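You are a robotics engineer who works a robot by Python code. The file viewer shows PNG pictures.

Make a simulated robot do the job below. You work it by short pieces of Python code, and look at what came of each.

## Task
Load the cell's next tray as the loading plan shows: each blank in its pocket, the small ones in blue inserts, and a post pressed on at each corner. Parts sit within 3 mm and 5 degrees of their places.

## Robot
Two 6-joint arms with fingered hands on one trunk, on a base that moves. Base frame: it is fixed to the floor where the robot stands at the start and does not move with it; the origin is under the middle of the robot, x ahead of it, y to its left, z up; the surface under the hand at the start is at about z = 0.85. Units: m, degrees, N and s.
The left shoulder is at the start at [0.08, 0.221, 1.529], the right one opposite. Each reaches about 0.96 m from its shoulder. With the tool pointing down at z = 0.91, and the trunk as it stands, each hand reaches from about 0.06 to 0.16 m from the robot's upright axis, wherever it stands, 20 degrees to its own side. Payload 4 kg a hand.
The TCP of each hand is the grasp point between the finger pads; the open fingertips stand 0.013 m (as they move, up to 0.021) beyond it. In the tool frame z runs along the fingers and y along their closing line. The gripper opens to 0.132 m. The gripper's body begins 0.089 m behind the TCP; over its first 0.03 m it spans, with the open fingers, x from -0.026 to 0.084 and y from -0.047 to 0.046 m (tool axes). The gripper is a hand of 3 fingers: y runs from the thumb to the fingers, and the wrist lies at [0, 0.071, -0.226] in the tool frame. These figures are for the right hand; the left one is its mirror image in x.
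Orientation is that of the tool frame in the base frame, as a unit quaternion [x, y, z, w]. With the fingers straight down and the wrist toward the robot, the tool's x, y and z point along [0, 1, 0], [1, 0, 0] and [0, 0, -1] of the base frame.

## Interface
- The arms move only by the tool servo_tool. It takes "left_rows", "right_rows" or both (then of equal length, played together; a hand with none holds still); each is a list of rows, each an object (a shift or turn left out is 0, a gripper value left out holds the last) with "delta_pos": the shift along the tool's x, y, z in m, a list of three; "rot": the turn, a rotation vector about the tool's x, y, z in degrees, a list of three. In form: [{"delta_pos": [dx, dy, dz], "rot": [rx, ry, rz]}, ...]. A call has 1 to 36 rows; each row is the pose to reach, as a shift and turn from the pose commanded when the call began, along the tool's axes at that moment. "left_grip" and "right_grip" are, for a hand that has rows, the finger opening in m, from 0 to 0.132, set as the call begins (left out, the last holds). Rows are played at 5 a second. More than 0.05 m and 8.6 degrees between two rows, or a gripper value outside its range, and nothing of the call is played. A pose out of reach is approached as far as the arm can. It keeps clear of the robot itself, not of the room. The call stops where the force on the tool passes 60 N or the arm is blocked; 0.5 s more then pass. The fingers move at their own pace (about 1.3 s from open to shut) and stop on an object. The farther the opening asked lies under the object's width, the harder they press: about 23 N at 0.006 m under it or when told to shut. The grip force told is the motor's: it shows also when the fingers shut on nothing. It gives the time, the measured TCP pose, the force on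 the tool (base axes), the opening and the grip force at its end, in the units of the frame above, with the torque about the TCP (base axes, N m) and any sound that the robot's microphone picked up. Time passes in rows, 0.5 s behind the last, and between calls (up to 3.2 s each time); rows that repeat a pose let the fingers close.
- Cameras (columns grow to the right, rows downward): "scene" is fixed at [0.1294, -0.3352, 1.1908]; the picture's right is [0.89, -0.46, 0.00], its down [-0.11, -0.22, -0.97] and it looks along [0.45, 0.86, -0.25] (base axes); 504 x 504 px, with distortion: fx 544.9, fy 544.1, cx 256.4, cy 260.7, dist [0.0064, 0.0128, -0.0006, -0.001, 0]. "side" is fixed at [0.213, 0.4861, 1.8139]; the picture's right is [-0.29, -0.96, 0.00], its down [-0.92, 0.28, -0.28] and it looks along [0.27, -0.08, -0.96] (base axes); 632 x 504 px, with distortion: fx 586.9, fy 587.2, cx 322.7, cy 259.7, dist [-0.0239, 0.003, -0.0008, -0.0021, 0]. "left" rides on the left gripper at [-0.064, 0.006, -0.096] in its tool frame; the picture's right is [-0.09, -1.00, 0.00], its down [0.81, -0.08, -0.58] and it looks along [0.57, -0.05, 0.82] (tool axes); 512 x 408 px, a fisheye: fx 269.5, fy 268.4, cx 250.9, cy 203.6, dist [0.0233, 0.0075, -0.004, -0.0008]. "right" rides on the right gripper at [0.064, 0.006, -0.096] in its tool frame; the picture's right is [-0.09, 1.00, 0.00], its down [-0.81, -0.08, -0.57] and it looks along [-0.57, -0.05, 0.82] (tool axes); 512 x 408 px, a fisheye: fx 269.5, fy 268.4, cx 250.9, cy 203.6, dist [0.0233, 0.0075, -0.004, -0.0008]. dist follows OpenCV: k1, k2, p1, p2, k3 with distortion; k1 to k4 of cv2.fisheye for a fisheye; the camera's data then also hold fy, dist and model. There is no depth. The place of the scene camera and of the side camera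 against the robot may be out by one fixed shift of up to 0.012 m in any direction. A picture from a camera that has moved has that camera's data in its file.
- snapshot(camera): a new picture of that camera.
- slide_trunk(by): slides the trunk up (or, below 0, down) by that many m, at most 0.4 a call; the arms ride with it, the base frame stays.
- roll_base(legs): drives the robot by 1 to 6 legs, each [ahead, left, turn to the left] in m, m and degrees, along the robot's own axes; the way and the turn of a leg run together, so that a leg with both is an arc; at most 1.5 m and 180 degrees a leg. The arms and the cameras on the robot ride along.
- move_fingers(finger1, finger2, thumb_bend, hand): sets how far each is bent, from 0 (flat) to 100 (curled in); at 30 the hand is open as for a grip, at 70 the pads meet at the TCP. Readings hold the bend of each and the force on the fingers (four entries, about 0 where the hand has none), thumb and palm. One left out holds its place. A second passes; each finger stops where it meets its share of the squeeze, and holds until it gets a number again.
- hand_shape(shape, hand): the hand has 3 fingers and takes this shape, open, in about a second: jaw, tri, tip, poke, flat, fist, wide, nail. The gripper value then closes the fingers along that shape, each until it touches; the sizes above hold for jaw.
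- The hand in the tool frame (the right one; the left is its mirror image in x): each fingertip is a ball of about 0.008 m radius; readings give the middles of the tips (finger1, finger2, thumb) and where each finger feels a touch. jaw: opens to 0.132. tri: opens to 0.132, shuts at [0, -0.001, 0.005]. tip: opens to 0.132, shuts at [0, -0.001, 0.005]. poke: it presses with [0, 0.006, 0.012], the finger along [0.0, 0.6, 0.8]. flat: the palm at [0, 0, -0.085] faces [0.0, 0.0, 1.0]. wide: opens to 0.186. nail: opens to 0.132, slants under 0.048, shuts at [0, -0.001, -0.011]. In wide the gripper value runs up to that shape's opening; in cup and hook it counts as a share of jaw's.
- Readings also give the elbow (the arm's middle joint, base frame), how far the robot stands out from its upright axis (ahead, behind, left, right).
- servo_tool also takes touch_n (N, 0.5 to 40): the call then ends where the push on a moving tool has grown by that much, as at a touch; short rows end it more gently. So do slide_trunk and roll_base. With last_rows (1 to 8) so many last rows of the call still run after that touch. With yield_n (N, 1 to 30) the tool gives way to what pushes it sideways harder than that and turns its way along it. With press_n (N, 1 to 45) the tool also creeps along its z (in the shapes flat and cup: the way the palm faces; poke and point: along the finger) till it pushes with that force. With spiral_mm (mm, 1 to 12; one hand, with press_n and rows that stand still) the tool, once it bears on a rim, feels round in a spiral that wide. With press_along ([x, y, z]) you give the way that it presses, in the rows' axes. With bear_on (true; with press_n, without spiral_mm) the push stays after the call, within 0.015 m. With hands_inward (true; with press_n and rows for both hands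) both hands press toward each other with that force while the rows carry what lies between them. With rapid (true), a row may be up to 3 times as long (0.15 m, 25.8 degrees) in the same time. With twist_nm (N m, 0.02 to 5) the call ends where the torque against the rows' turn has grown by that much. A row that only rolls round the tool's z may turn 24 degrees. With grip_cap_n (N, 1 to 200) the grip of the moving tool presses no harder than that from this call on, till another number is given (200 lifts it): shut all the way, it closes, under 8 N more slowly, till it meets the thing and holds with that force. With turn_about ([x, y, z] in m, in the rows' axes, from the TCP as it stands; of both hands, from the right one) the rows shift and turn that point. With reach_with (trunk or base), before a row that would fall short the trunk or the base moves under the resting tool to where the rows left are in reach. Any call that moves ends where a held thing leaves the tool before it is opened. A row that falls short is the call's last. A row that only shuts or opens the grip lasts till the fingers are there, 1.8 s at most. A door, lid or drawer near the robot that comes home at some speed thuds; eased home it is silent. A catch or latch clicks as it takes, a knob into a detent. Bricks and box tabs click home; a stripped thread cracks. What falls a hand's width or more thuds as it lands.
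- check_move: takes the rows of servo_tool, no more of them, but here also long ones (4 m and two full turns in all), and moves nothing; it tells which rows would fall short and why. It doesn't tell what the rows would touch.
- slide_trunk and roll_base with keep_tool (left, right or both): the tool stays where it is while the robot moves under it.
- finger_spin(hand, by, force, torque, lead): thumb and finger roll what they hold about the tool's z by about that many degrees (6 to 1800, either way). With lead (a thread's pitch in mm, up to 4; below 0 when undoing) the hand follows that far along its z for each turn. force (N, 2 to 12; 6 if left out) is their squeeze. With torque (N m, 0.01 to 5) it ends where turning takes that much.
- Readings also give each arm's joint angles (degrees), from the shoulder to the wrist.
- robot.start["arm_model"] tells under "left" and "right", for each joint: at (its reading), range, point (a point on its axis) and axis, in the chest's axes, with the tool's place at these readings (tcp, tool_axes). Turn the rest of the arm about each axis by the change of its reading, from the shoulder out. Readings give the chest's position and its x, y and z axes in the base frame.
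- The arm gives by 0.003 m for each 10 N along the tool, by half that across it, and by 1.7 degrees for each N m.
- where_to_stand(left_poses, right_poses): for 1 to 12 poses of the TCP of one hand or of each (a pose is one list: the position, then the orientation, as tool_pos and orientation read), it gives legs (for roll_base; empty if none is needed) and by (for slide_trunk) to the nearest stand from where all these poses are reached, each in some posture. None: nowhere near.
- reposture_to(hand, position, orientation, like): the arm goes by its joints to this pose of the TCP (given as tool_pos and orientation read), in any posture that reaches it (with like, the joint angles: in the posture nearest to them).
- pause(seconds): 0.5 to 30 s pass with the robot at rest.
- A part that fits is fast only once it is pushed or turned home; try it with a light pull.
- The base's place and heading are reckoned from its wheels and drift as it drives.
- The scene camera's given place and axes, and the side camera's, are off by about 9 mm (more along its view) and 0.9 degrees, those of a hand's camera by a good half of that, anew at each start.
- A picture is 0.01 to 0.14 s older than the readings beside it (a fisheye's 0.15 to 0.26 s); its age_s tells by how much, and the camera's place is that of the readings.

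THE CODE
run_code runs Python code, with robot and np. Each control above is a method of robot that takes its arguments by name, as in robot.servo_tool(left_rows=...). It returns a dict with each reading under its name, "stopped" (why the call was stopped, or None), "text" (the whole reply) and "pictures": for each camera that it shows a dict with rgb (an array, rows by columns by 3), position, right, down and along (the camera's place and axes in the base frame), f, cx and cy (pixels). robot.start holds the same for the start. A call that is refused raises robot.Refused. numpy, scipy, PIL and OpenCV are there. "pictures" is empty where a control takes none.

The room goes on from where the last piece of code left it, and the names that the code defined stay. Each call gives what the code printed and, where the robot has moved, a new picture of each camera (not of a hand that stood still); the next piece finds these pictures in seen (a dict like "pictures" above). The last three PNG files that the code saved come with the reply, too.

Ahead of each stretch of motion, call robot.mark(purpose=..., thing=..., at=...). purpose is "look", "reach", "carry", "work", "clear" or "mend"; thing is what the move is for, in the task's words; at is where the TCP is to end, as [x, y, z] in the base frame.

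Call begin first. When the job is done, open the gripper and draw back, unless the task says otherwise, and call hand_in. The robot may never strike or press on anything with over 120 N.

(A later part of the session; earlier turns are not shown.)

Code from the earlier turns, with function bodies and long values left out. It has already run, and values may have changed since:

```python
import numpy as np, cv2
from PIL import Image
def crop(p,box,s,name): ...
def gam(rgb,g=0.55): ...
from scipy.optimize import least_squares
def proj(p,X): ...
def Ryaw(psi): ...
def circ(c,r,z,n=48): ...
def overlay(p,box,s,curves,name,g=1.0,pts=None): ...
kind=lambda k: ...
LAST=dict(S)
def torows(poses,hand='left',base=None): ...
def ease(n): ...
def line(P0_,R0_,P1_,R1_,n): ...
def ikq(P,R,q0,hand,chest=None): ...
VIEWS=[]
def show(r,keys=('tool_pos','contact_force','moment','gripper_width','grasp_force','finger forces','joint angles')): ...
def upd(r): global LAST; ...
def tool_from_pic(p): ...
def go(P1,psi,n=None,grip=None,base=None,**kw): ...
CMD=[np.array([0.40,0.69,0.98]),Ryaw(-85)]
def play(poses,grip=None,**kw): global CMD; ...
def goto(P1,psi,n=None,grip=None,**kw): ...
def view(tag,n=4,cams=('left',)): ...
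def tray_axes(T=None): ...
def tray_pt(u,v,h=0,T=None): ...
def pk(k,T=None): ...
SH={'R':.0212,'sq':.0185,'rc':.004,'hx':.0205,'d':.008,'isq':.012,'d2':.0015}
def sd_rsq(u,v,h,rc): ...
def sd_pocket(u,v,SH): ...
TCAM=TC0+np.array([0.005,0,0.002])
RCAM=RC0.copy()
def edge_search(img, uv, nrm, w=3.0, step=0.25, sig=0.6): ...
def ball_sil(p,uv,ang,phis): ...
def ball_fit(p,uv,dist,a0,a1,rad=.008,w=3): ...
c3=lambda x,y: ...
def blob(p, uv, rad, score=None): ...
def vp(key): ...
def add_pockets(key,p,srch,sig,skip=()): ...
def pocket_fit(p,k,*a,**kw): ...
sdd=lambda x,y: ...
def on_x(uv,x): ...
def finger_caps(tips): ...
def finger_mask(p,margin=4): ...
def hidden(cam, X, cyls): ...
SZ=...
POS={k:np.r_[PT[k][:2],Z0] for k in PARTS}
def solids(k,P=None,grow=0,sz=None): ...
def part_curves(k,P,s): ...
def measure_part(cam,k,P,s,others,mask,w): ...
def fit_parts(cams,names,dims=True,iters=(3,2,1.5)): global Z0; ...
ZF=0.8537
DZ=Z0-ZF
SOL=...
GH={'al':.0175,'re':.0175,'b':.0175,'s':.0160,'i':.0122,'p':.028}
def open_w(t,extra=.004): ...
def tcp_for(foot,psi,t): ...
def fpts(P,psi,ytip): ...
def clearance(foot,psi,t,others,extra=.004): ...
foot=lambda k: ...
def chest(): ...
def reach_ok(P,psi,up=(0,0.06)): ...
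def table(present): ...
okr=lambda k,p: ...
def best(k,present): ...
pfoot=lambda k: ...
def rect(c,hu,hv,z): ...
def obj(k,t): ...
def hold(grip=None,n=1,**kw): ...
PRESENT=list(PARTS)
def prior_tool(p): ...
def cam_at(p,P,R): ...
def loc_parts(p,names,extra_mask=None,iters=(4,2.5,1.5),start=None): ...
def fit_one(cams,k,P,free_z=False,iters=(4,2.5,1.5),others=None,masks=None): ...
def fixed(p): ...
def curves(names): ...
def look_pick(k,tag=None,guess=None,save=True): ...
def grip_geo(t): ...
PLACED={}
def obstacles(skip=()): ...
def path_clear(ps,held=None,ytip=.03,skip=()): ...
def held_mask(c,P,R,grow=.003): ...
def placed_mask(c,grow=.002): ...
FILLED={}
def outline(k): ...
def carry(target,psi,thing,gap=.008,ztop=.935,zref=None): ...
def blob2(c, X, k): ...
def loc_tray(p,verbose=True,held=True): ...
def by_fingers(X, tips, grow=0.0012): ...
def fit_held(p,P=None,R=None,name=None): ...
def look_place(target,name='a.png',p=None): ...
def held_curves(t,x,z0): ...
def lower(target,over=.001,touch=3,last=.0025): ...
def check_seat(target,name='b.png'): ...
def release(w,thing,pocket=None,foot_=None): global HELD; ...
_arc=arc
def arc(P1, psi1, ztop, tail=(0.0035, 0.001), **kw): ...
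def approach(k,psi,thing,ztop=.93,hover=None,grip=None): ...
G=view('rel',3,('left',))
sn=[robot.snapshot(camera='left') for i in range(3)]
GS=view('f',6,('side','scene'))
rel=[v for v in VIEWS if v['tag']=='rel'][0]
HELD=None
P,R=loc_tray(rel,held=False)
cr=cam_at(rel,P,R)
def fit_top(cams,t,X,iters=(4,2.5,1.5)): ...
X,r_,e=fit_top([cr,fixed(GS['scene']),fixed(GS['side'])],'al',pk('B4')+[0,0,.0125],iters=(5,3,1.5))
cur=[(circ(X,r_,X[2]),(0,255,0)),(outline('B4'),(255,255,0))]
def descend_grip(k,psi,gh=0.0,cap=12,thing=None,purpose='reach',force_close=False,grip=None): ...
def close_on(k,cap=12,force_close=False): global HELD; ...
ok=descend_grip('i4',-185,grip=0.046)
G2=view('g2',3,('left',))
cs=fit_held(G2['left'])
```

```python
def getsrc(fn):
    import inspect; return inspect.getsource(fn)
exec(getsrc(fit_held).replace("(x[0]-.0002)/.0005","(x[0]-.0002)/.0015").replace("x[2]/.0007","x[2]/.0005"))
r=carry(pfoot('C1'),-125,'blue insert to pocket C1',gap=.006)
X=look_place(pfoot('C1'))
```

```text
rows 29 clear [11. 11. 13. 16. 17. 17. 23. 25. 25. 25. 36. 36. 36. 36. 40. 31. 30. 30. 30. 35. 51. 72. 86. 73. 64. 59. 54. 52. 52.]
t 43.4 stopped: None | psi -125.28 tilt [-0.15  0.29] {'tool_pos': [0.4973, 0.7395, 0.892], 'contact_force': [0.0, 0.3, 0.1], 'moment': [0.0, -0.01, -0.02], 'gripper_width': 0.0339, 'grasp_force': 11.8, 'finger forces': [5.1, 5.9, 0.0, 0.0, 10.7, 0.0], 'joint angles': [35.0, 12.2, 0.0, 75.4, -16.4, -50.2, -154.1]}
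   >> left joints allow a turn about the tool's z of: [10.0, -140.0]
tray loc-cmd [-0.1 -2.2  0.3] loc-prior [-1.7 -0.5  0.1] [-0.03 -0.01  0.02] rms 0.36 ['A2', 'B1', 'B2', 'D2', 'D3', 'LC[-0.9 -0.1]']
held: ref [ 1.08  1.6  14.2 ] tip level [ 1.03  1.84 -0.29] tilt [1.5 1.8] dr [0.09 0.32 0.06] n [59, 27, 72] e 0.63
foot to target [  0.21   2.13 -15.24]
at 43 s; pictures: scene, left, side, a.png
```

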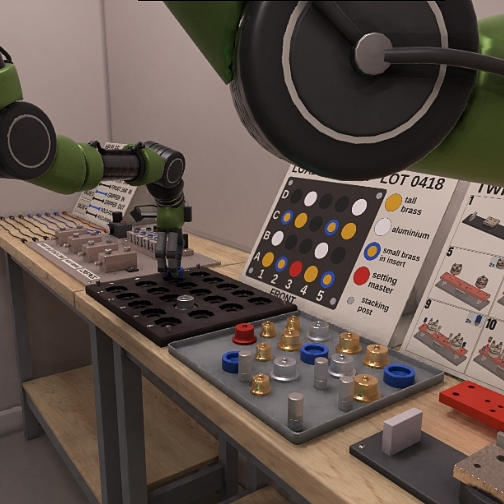

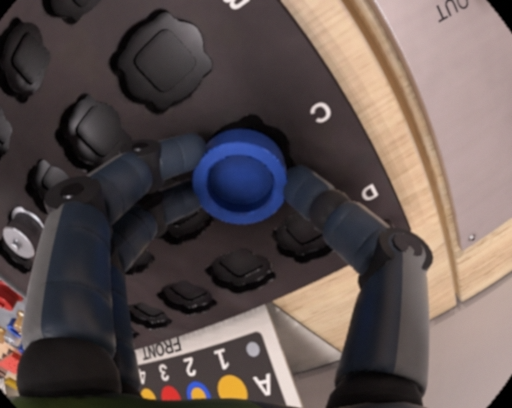

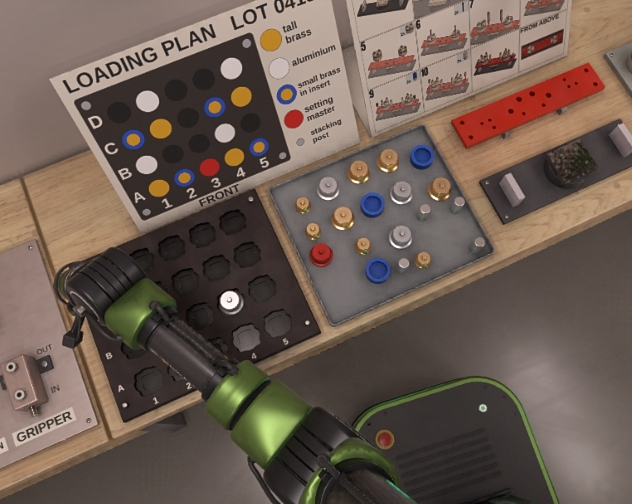

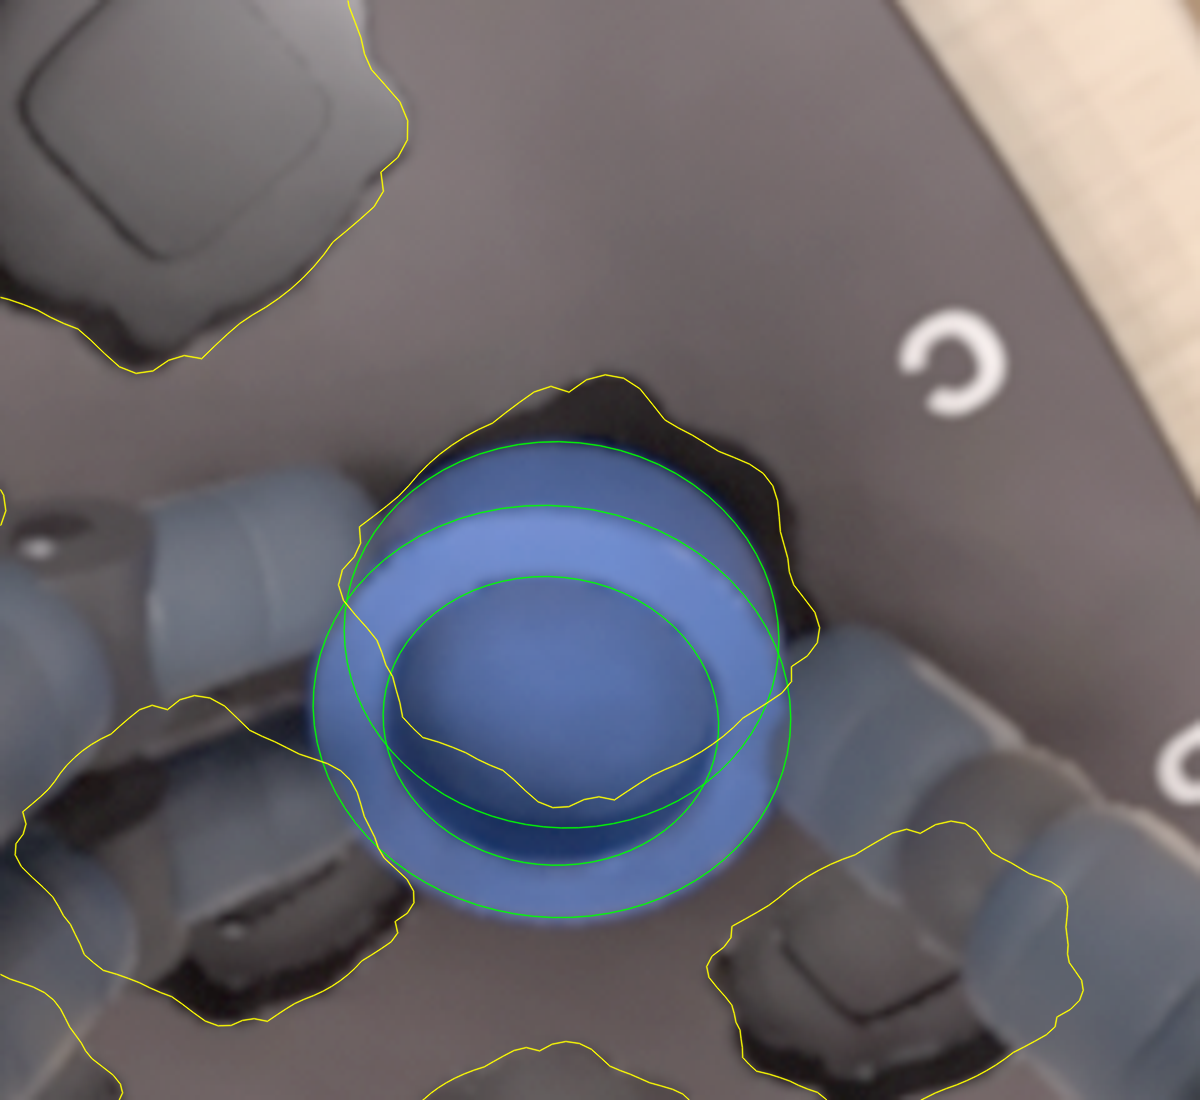

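```python
def lower(target,over=.001,touch=3,last=.002,tcp_min=.8812):
    d=np.array(target)-HELD['X']+[0,0,DZ]; tot=min(-d[2]+over,CMD[0][2]-tcp_min); zs=[]; z=0
    while z<tot-1e-6:
        rem=tot-z; st=.001 if len(zs)<1 else (.004 if rem>.016 else last); z=min(tot,z+st)
        if tot-z<.0006: z=tot
        zs.append(z)
    P0_=CMD[0].copy(); ps=[(P0_+[d[0],d[1],-z],CMD[1]) for i,z in enumerate(zs)]
    return play(ps,touch_n=touch)
r=lower(pfoot('C1'))
d=check_seat(pfoot('C1'))
```

```text
t 45.0 stopped: None | psi -125.28 tilt [-0.15  0.29] {'tool_pos': [0.497, 0.7396, 0.882], 'contact_force': [-0.9, -2.2, 1.5], 'moment': [0.02, 0.01, -0.01], 'gripper_width': 0.0345, 'grasp_force': 12.0, 'finger forces': [6.6, 6.9, 0.0, 0.1, 12.7, 0.1], 'joint angles': [35.2, 12.7, 0.0, 73.0, -16.7, -48.5, -153.7]}
   >> left joints allow a turn about the tool's z of: [10.0, -120.0]
tray loc-cmd [-0.1 -0.5  1.5] loc-prior [-1.7 -0.4  0.8] [-0.04 -0.03  0.03] rms 0.39 ['B1', 'B2', 'D1', 'D2', 'D3', 'LC[-1.  -0.2]']
held: ref [ 1.1   1.35 14.08] tip level [ 0.97  1.38 -0.42] tilt [0.2 5.9] dr [0.19 0.29 0.06] n [57, 26, 72] e 0.61
foot - target [ 0.05 -0.27  6.3 ] tcp z 0.8827
at 45 s; pictures: scene, left, side, b.png
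```

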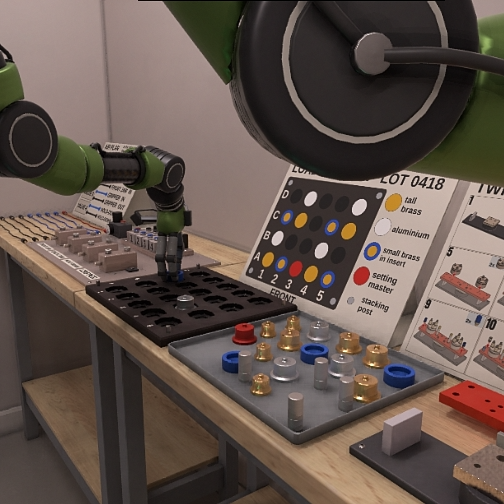

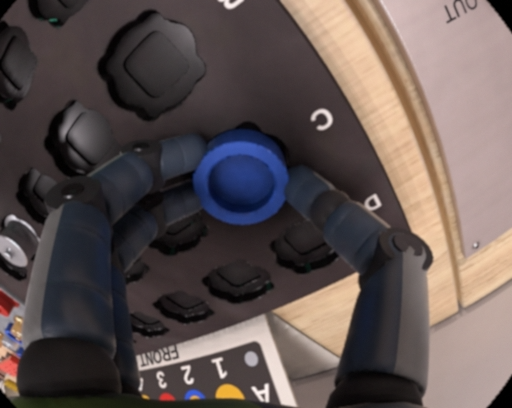

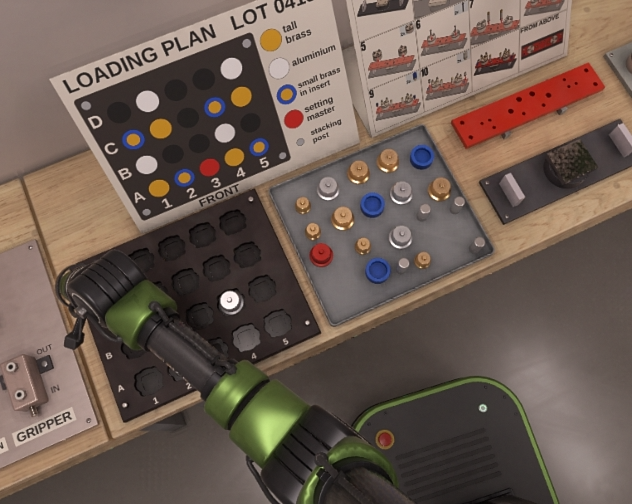

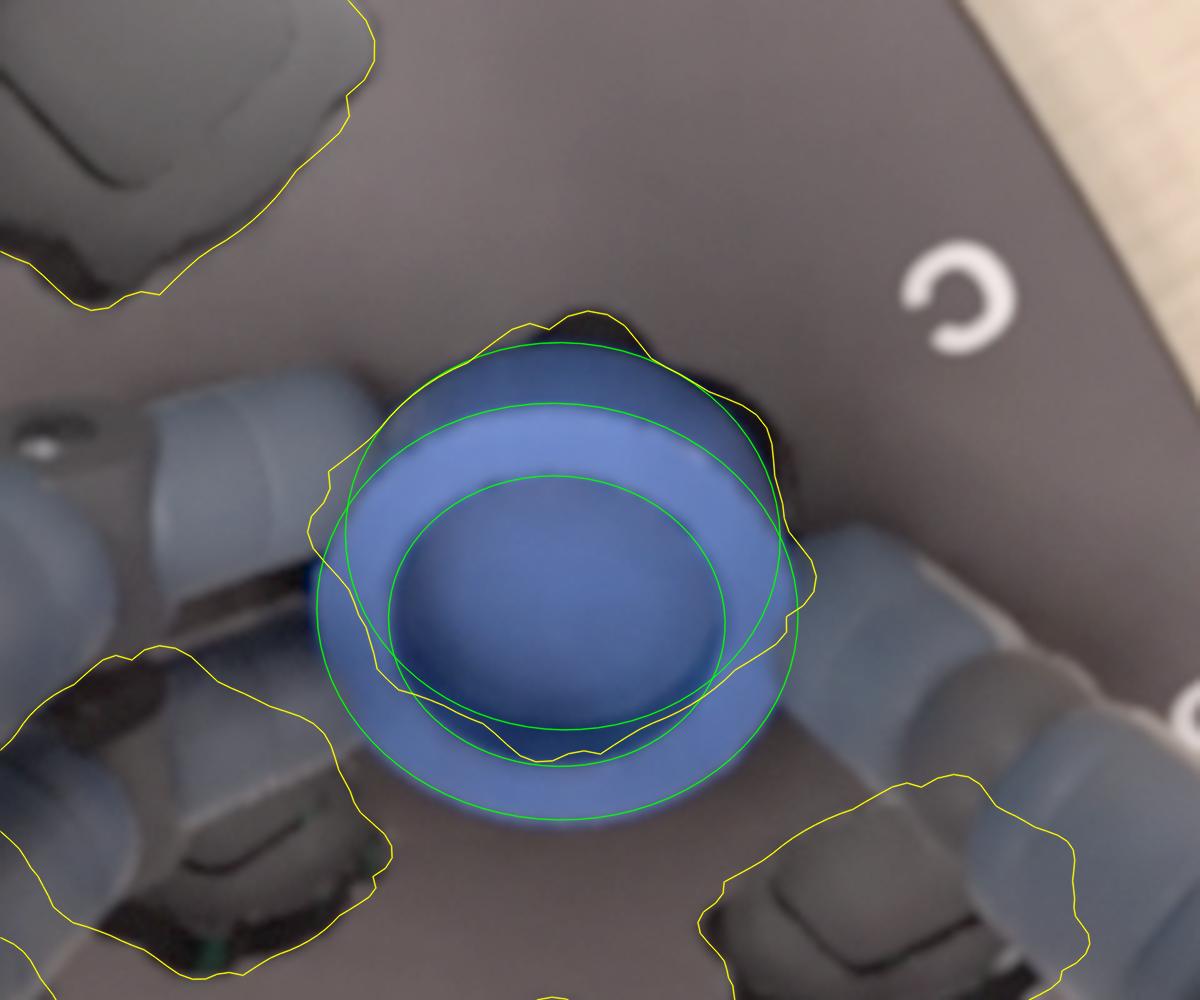

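```python
def ring_fit(cams,t,X,iters=(4,2.5,1.5),tilt=False):
    # top face of a placed part: centre, and tilt if asked
    X=np.array(X,float); rs=[SZ[t][0]]+([SZ[t][4]] if t=='i' else []); x=np.zeros(7); a=np.linspace(0,2*np.pi,60,endpoint=False)
    def cs(x): A=rv([x[3]*tilt,x[4]*tilt,0]); return [X+x[:3]+np.c_[(r+x[5+j])*np.cos(a),(r+x[5+j])*np.sin(a),0*a]@A.T for j,r in enumerate(rs)]
    for w in iters:
        M=[]
        for c in cams:
            for j,C in enumerate(cs(x)):
                uv=proj(c,C); tg=np.roll(uv,-1,0)-np.roll(uv,1,0); N=np.c_[tg[:,1],-tg[:,0]]; N/=np.linalg.norm(N,axis=1)[:,None]
                ww=w if c['model']=='fisheye' else w*.6; off,st=edge_search(c['rgb'],uv,N,ww); g=(np.abs(off)<ww-.2)&(st>.12)
                if c['model']=='fisheye' and 'est' in c: g&=~by_fingers((C-c['est'][0])@c['est'][1],c['tips'])
                M.append((c,j,np.where(g)[0],(uv+off[:,None]*N)[g],N[g],np.minimum(st[g]/.5,1)))
        def res(x): C=cs(x); return np.concatenate([x[5:]/.0001,x[3:5]/.2]+[((proj(c,C[j][i])-q)*N).sum(1)*wt/.5 for c,j,i,q,N,wt in M if len(i)])
        s=least_squares(res,x,loss='cauchy',x_scale=[.001]*3+[.03]*2+[.001]*2); x=s.x
    return X+x[:3],np.degrees(x[3:5]),np.median(np.abs(s.fun))*.5,cs(x)
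def after_release(k,name='b.png'):
    G=view('rel_'+k,3,('left','scene')); p=G['left']; P,R=loc_tray(p,held=False); c=cam_at(p,P,R); t=kind(k); top=PLACED[k]+[0,0,SZ[t][1]+DZ]
    X,tl,e,cs=ring_fit([c],t,top,iters=(5,3,1.5)); print('SEAT',k,'top - expected',((X-top)*1000).round(1),'e %.2f'%e); CMD[0]=P.copy()
    cur=[(np.r_[C,C[:1]],(0,255,0)) for C in cs]
    a=overlay(c,(160,80,330,250),5,cur,None,.55); sc_=fixed(G['scene']); uv=proj(sc_,top)[0].round().astype(int)
    b=overlay(sc_,(uv[0]-25,uv[1]-30,uv[0]+25,uv[1]+20),17,[],None,.55)
    Image.fromarray(np.hstack([a,b])).save(name); return X-top
r=release(0.043,'blue insert in C1','C1',pfoot('C1'))
d=after_release('i4')
```

```text
t 46.3 stopped: None | psi -125.28 tilt [-0.04  0.25] {'tool_pos': [0.4971, 0.7397, 0.8817], 'contact_force': [0.7, 0.8, 3.1], 'moment': [-0.02, 0.04, 0.02], 'gripper_width': 0.0443, 'grasp_force': 0.1, 'finger forces': [1.8, 0.5, 0.1, 0.1, 0.7, 0.1], 'joint angles': [35.2, 12.7, 0.0, 73.0, -16.8, -48.3, -153.6]}
   >> left joints allow a turn about the tool's z of: [10.0, -120.0]
tray loc-cmd [ 0.2  0.2 -0.4] loc-prior [-1.6 -0.3  0.7] [-0.03 -0.03  0.02] rms 0.37 ['B1', 'B2', 'D1', 'D2', 'D3', 'LC[-1.  -0.1]']
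SEAT i4 top - expected [ 0.7 -0.2 -2.2] e 0.26
at 46 s; pictures: scene, left, side, b.png
```

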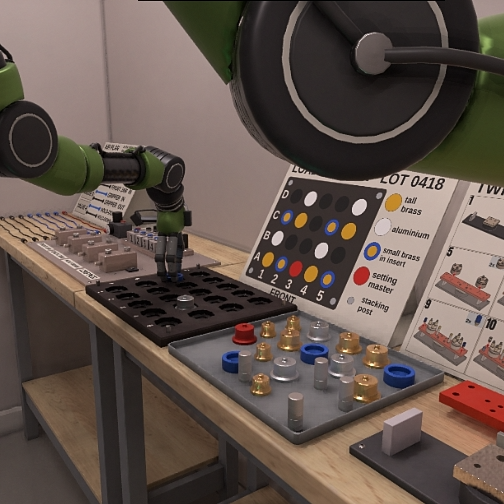

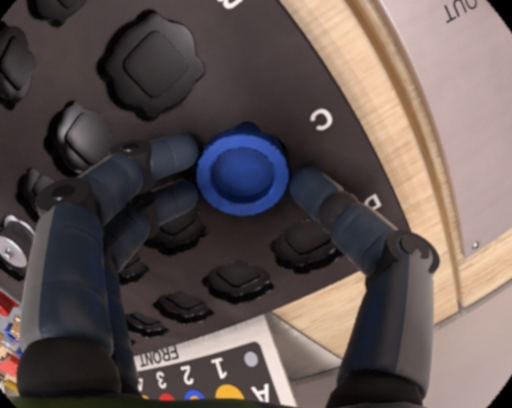

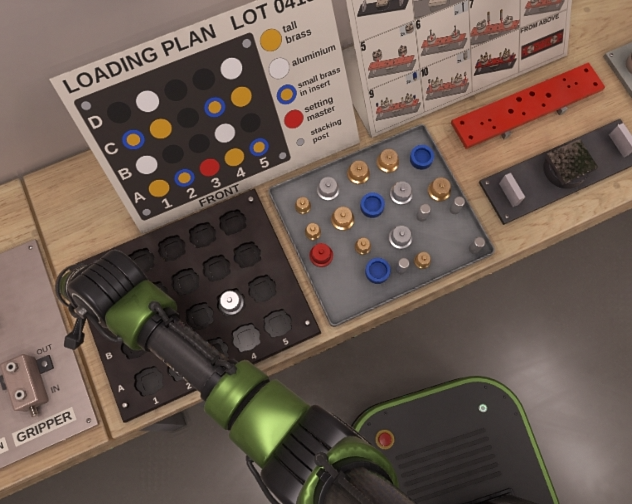

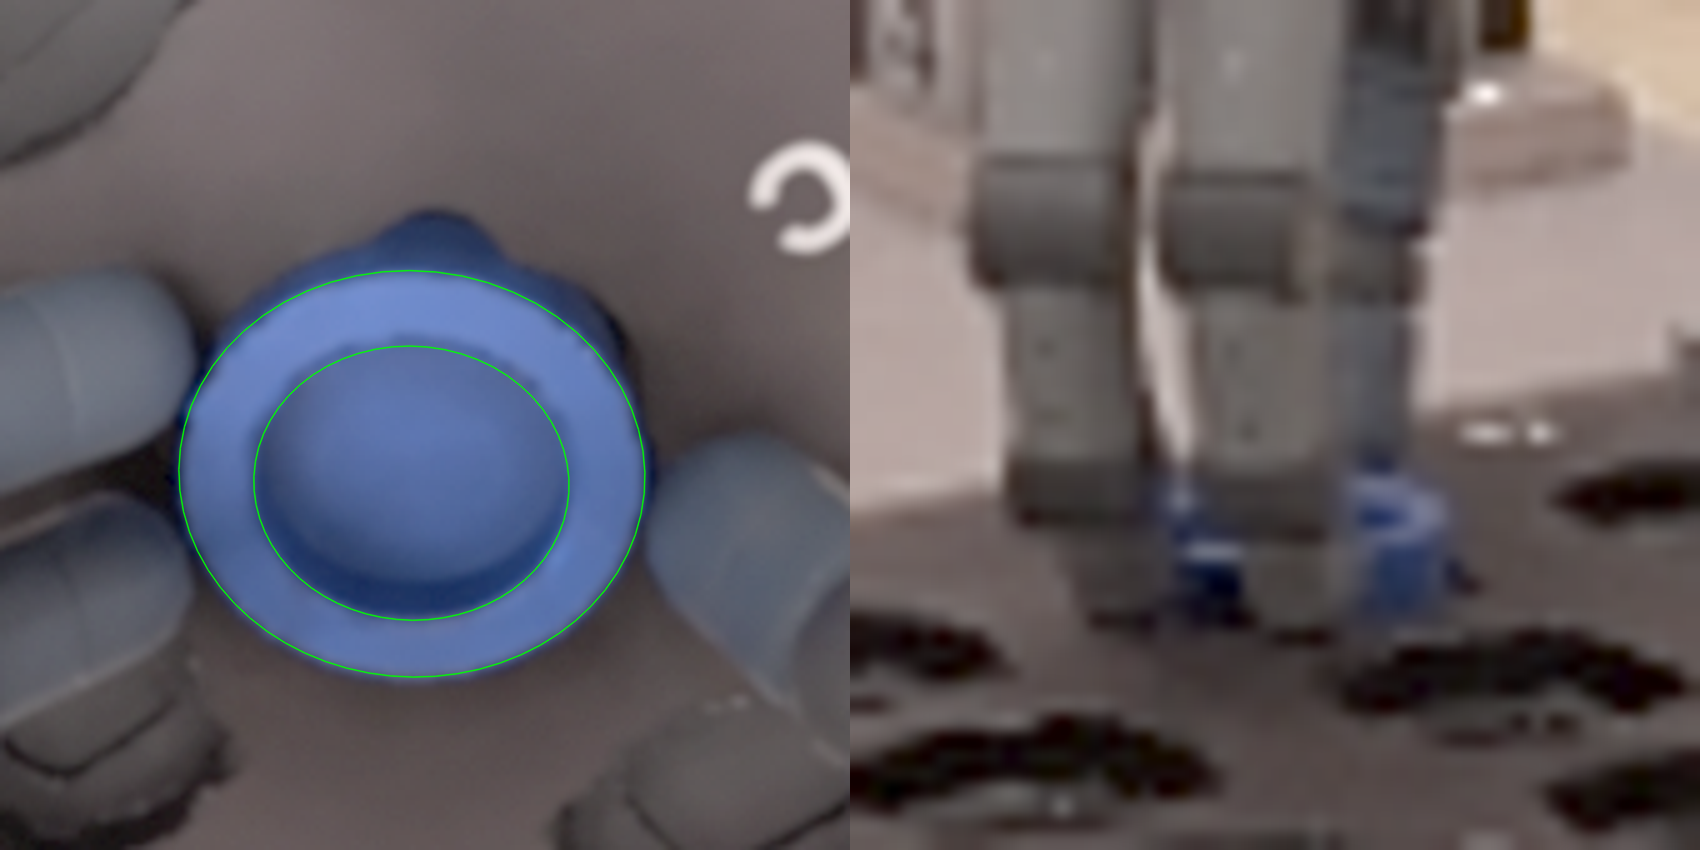

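```python
NAME={'al':'aluminium blank','b':'tall brass blank','re':'red setting master','s':'small brass blank','i':'blue insert','p':'stacking post'}
def fetch(k,psi,gh=0.0,extra=.0045,cap=12,early=False):
    t=kind(k); w=open_w(t,extra); w0=LAST['left_gripper_width']
    g=w if abs(w-w0)>.0032 else None
    r=approach(k,psi,NAME[t],grip=g if early else None)
    if r['stopped']: return False
    sh,n,e=look_pick(k,save=True)
    if np.linalg.norm(sh)>.002 or e>.7 or n<15: print('PART NOT AS EXPECTED'); return False
    return descend_grip(k,psi,gh,cap,grip=None if early else g)
ok=fetch('al4',-110)
if ok:
    r=carry(pfoot('D5'),-112,'aluminium blank to pocket D5',gap=.006)
    X=look_place(pfoot('D5'),name='b.png')
```

```text
rows 22 clear [ 4. 10. 19. 29. 37. 43. 44. 32. 31. 41. 50. 40. 36. 38. 36. 38. 31. 31. 20. 15. 14. 14.]
t 51.9 stopped: None | psi -110.15 tilt [-0.09  0.13] {'tool_pos': [0.4882, 0.2598, 0.8998], 'contact_force': [0.4, 0.5, 0.2], 'moment': [0.02, -0.02, 0.0], 'gripper_width': 0.0427, 'grasp_force': 0.1, 'finger forces': [0.0, 0.0, 0.0, 0.1, 0.1, 0.0], 'joint angles': [-30.5, 9.6, 0.0, 80.2, -39.7, -96.4, -81.9]}
   >> left joints allow a turn about the tool's z of: [80.0, -40.0]
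loc-cmd [ 1.6  1.4 -2.7] loc-prior [-0.7  1.  -1.1] n 1225 e 0.47 | al4 shift [-0.3  0.   0. ] n 84 e 0.24
t 53.5 stopped: None | psi -110.15 tilt [-0.19  0.27] {'tool_pos': [0.4853, 0.2576, 0.8789], 'contact_force': [0.0, -0.1, 0.2], 'moment': [0.01, 0.03, 0.03], 'gripper_width': 0.0348, 'grasp_force': 0.0, 'finger forces': [0.1, 0.0, 0.1, 0.1, 0.1, 0.1], 'joint angles': [-30.8, 9.9, 0.0, 76.2, -39.4, -93.8, -79.4]}
   >> left joints allow a turn about the tool's z of: [80.0, -40.0]
at grip: loc-cmd [-0.6  0.6  1.2] part in tool [ 1.   1.8 22. ] n 75 e 0.23
t 54.5 stopped: None | psi -110.15 tilt [-0.21  0.15] {'tool_pos': [0.4849, 0.2596, 0.8774], 'contact_force': [0.6, 0.1, 1.1], 'moment': [-0.02, 0.03, 0.0], 'gripper_width': 0.0234, 'grasp_force': 12.4, 'finger forces': [4.3, 4.7, 0.0, 0.0, 8.9, 0.0], 'joint angles': [-30.7, 9.8, 0.0, 76.4, -39.4, -93.8, -79.5]}
   >> left joints allow a turn about the tool's z of: [80.0, -40.0]
tips [[-0.0117, 0.0188, 0.0049], [0.0121, 0.0196, 0.0048], [0.0001, -0.0201, 0.0031]]
rows 17 clear [12. 14. 18. 25. 26. 28. 28. 28. 28. 31. 30. 27. 21. 22. 24. 23. 23.]
t 58.4 stopped: None | psi -112.15 tilt [-0.2   0.16] {'tool_pos': [0.5904, 0.5291, 0.8991], 'contact_force': [0.4, 0.8, -0.3], 'moment': [0.04, -0.02, 0.0], 'gripper_width': 0.0232, 'grasp_force': 12.5, 'finger forces': [5.1, 6.2, 0.0, 0.0, 10.8, 0.0], 'joint angles': [5.2, 16.8, 0.0, 70.4, -37.3, -70.5, -109.9]}
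   >> left joints allow a turn about the tool's z of: [50.0, -300.0]
tray loc-cmd [-1.   0.2 -0.2] loc-prior [-2.2  0.1  0.1] [ 0.01  0.   -0.05] rms 0.26 ['C5', 'D3', 'D4']
held: ref [ 1.41  1.33 21.55] tip level [ 1.39  1.71 -0.4 ] tilt [1.3 0.4] dr [0.34 0.5  0.  ] n [52, 25] e 0.20
foot to target [ -0.06   0.2  -15.22]
at 58 s; pictures: scene, left, side, a.png, b.png
```

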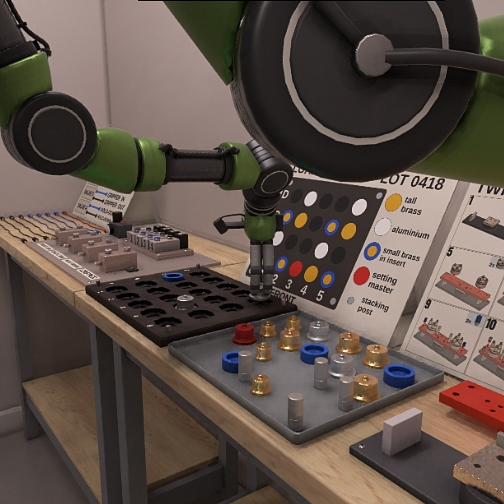

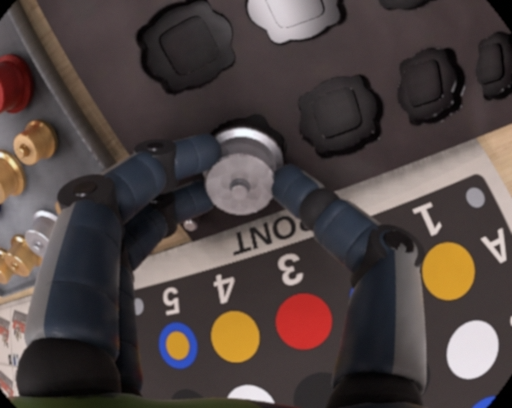

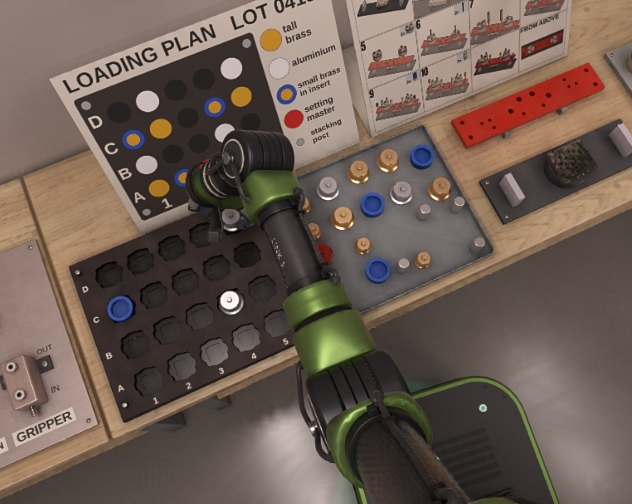

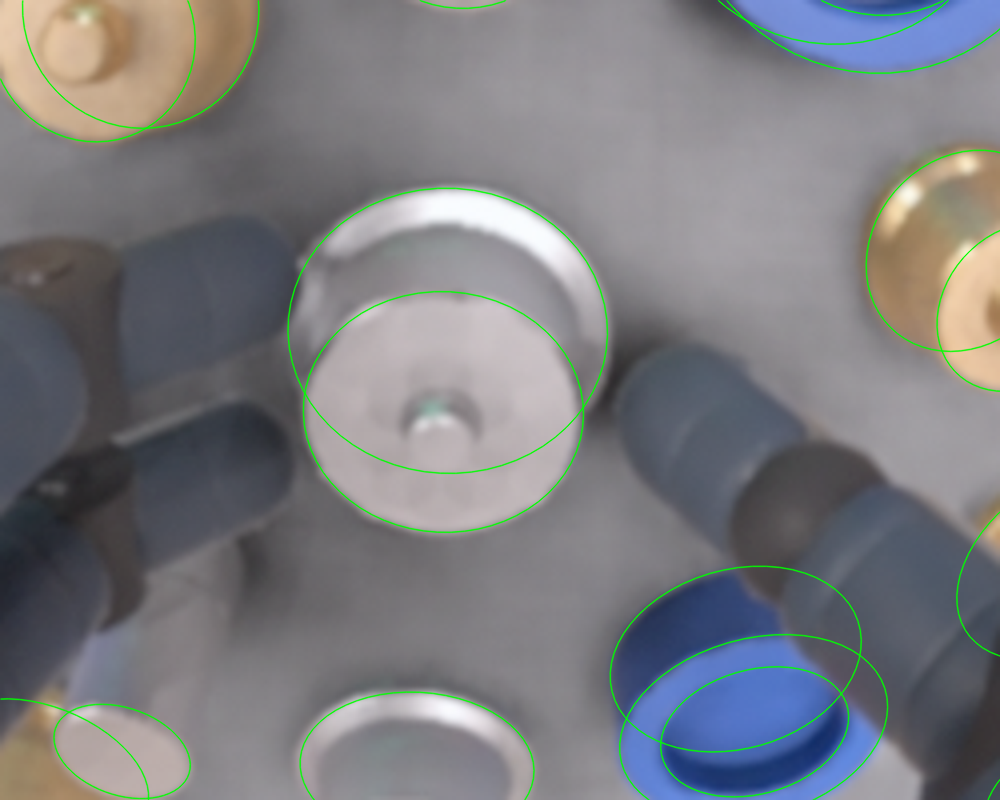

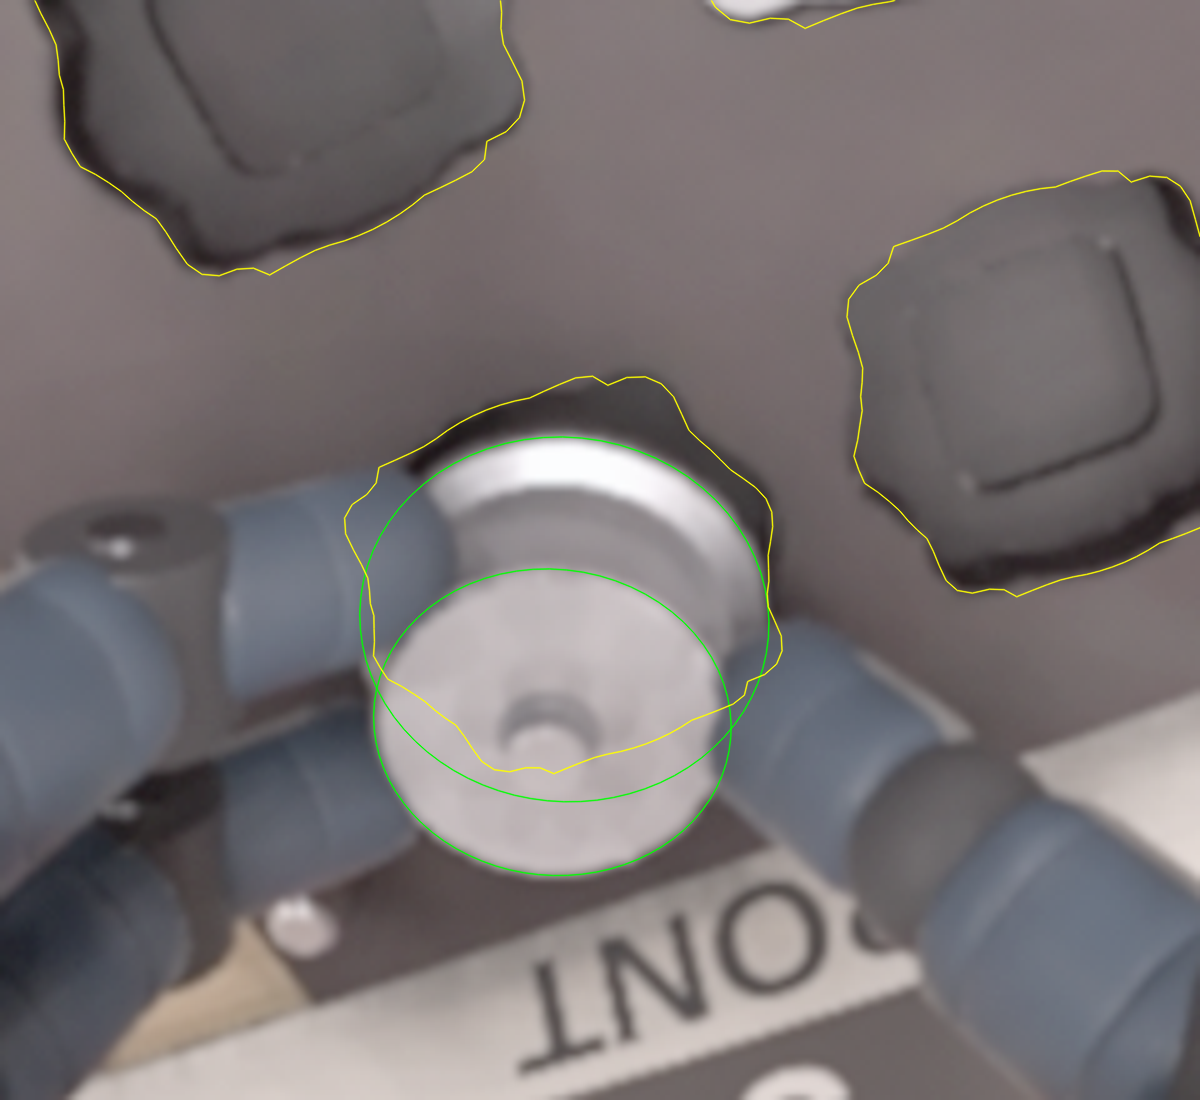

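```python
def seat(pocket,target=None,w=None,maxz=None,**kw):
    k=HELD['k']; t=kind(k); target=pfoot(pocket) if target is None else target
    r=lower(target,**kw); d=check_seat(target,name='c.png')
    lim=maxz or (.0075 if t=='i' else .004)
    if d[2]>lim or np.hypot(*d[:2])>.002: print('NOT SEATED'); return False
    release(w or open_w(t,.003),NAME[t]+' in '+pocket,pocket,target)
    d=after_release(k,'c.png')
    return np.hypot(*d[:2])<.0025 and d[2]<.003
ok=seat('D5',w=.034)
if ok: ok=fetch('i2',-140,early=True)
if ok:
    r=carry(pfoot('C4'),-125,'blue insert to pocket C4',gap=.006)
    X=look_place(pfoot('C4'),name='b.png')
```

```text
t 60.6 stopped: None | psi -112.15 tilt [-0.2   0.16] {'tool_pos': [0.5904, 0.528, 0.8845], 'contact_force': [-0.4, 0.9, 0.2], 'moment': [-0.02, 0.03, -0.03], 'gripper_width': 0.0232, 'grasp_force': 12.3, 'finger forces': [5.5, 6.4, 0.0, 0.0, 11.1, 0.0], 'joint angles': [5.2, 17.2, 0.0, 67.1, -38.0, -68.2, -108.0]}
   >> left joints allow a turn about the tool's z of: [50.0, -100.0]
tray loc-cmd [-0.8 -0.3  0.7] loc-prior [-1.5  0.4 -0.2] [ 0.   -0.   -0.03] rms 0.16 ['C5', 'D3', 'D4']
held: ref [ 1.6   0.93 21.77] tip level [ 1.54  1.53 -0.18] tilt [2.1 1.3] dr [0.37 0.   0.  ] n [53, 25] e 0.26
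foot - target [-0.49 -0.01 -0.51] tcp z 0.8836
t 61.8 stopped: None | psi -112.15 tilt [-0.2   0.16] {'tool_pos': [0.5907, 0.5279, 0.8841], 'contact_force': [-1.1, 0.7, -0.2], 'moment': [-0.02, 0.01, 0.02], 'gripper_width': 0.0331, 'grasp_force': 0.0, 'finger forces': [0.0, 0.0, 0.0, 0.0, 0.0, 0.0], 'joint angles': [5.2, 17.2, 0.0, 67.0, -38.0, -68.2, -108.0]}
   >> left joints allow a turn about the tool's z of: [50.0, -100.0]
tray loc-cmd [ 0.6  0.  -0.7] loc-prior [-1.2  0.5 -0.4] [ 0.   -0.   -0.03] rms 0.16 ['C5', 'D3', 'D4']
SEAT al4 top - expected [-2.1  0.2  2.3] e 0.19
rows 16 clear [ 9. 11. 17. 24. 28. 37. 39. 38. 36. 37. 38. 31. 22. 14. 12. 11.]
t 65.5 stopped: None | psi -140.21 tilt [0.1  0.21] {'tool_pos': [0.5554, 0.2878, 0.8882], 'contact_force': [-0.6, -0.3, 1.4], 'moment': [0.02, 0.02, 0.0], 'gripper_width': 0.0466, 'grasp_force': 0.1, 'finger forces': [0.0, 0.0, 0.0, 0.0, 0.0, 0.1], 'joint angles': [-22.8, 11.8, 0.0, 75.6, -37.3, -70.5, -110.1]}
   >> left joints allow a turn about the tool's z of: [50.0, -300.0]
loc-cmd [ 0.9  0.7 -0.4] loc-prior [-0.3  1.7 -0.1] n 793 e 0.44 | i2 shift [ 0.  -0.1  0. ] n 144 e 0.50
t 66.9 stopped: None | psi -140.21 tilt [0.1  0.21] {'tool_pos': [0.5546, 0.2862, 0.8724], 'contact_force': [0.8, -0.7, 0.2], 'moment': [0.02, -0.03, 0.01], 'gripper_width': 0.0466, 'grasp_force': 0.0, 'finger forces': [0.0, 0.1, 0.0, 0.1, 0.1, 0.0], 'joint angles': [-22.9, 12.3, 0.0, 71.9, -38.1, -68.1, -107.9]}
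   >> left joints allow a turn about the tool's z of: [50.0, -300.0]
at grip: loc-cmd [ 0.5 -0.2  0.7] part in tool [-0.2  1.2 15.6] n 126 e 0.33
t 68.2 stopped: None | psi -140.21 tilt [0.1  0.21] {'tool_pos': [0.5545, 0.2863, 0.8723], 'contact_force': [0.4, 0.6, 0.8], 'moment': [0.01, 0.03, -0.01], 'gripper_width': 0.0327, 'grasp_force': 11.9, 'finger forces': [5.8, 5.5, 0.1, 0.0, 11.5, 0.0], 'joint angles': [-22.9, 12.3, 0.0, 71.9, -38.1, -68.1, -107.9]}
   >> left joints allow a turn about the tool's z of: [50.0, -300.0]
tips [[-0.0121, 0.0242, 0.0064], [0.0131, 0.0248, 0.006], [0.0, -0.0251, 0.0028]]
rows 18 clear [12. 13. 17. 19. 23. 31. 34. 35. 35. 38. 33. 32. 29. 28. 22. 17. 16. 16.]
t 72.2 stopped: None | psi -125.17 tilt [-0.36 -0.01] {'tool_pos': [0.5195, 0.5717, 0.8926], 'contact_force': [-0.9, 0.2, -0.3], 'moment': [0.0, -0.03, 0.01], 'gripper_width': 0.0326, 'grasp_force': 12.2, 'finger forces': [6.4, 6.1, 0.0, 0.1, 12.3, 0.1], 'joint angles': [13.7, 4.5, 0.0, 85.5, -28.8, -61.3, -131.4]}
   >> left joints allow a turn about the tool's z of: [30.0, -100.0]
tray loc-cmd [-1.  -1.4  1.3] loc-prior [-1.1  0.7  2.1] [-0.01  0.02  0.05] rms 0.17 ['A5', 'B5', 'C2', 'C3', 'D2', 'D3']
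held: ref [-0.05  0.28 15.4 ] tip level [-0.14  0.53 -0.21] tilt [1.4 3.4] dr [0.18 0.26 0.06] n [51, 28, 70] e 0.56
foot to target [  0.94   0.77 -16.54]
at 72 s; pictures: scene, left, side, c.png, a.png, b.png
```

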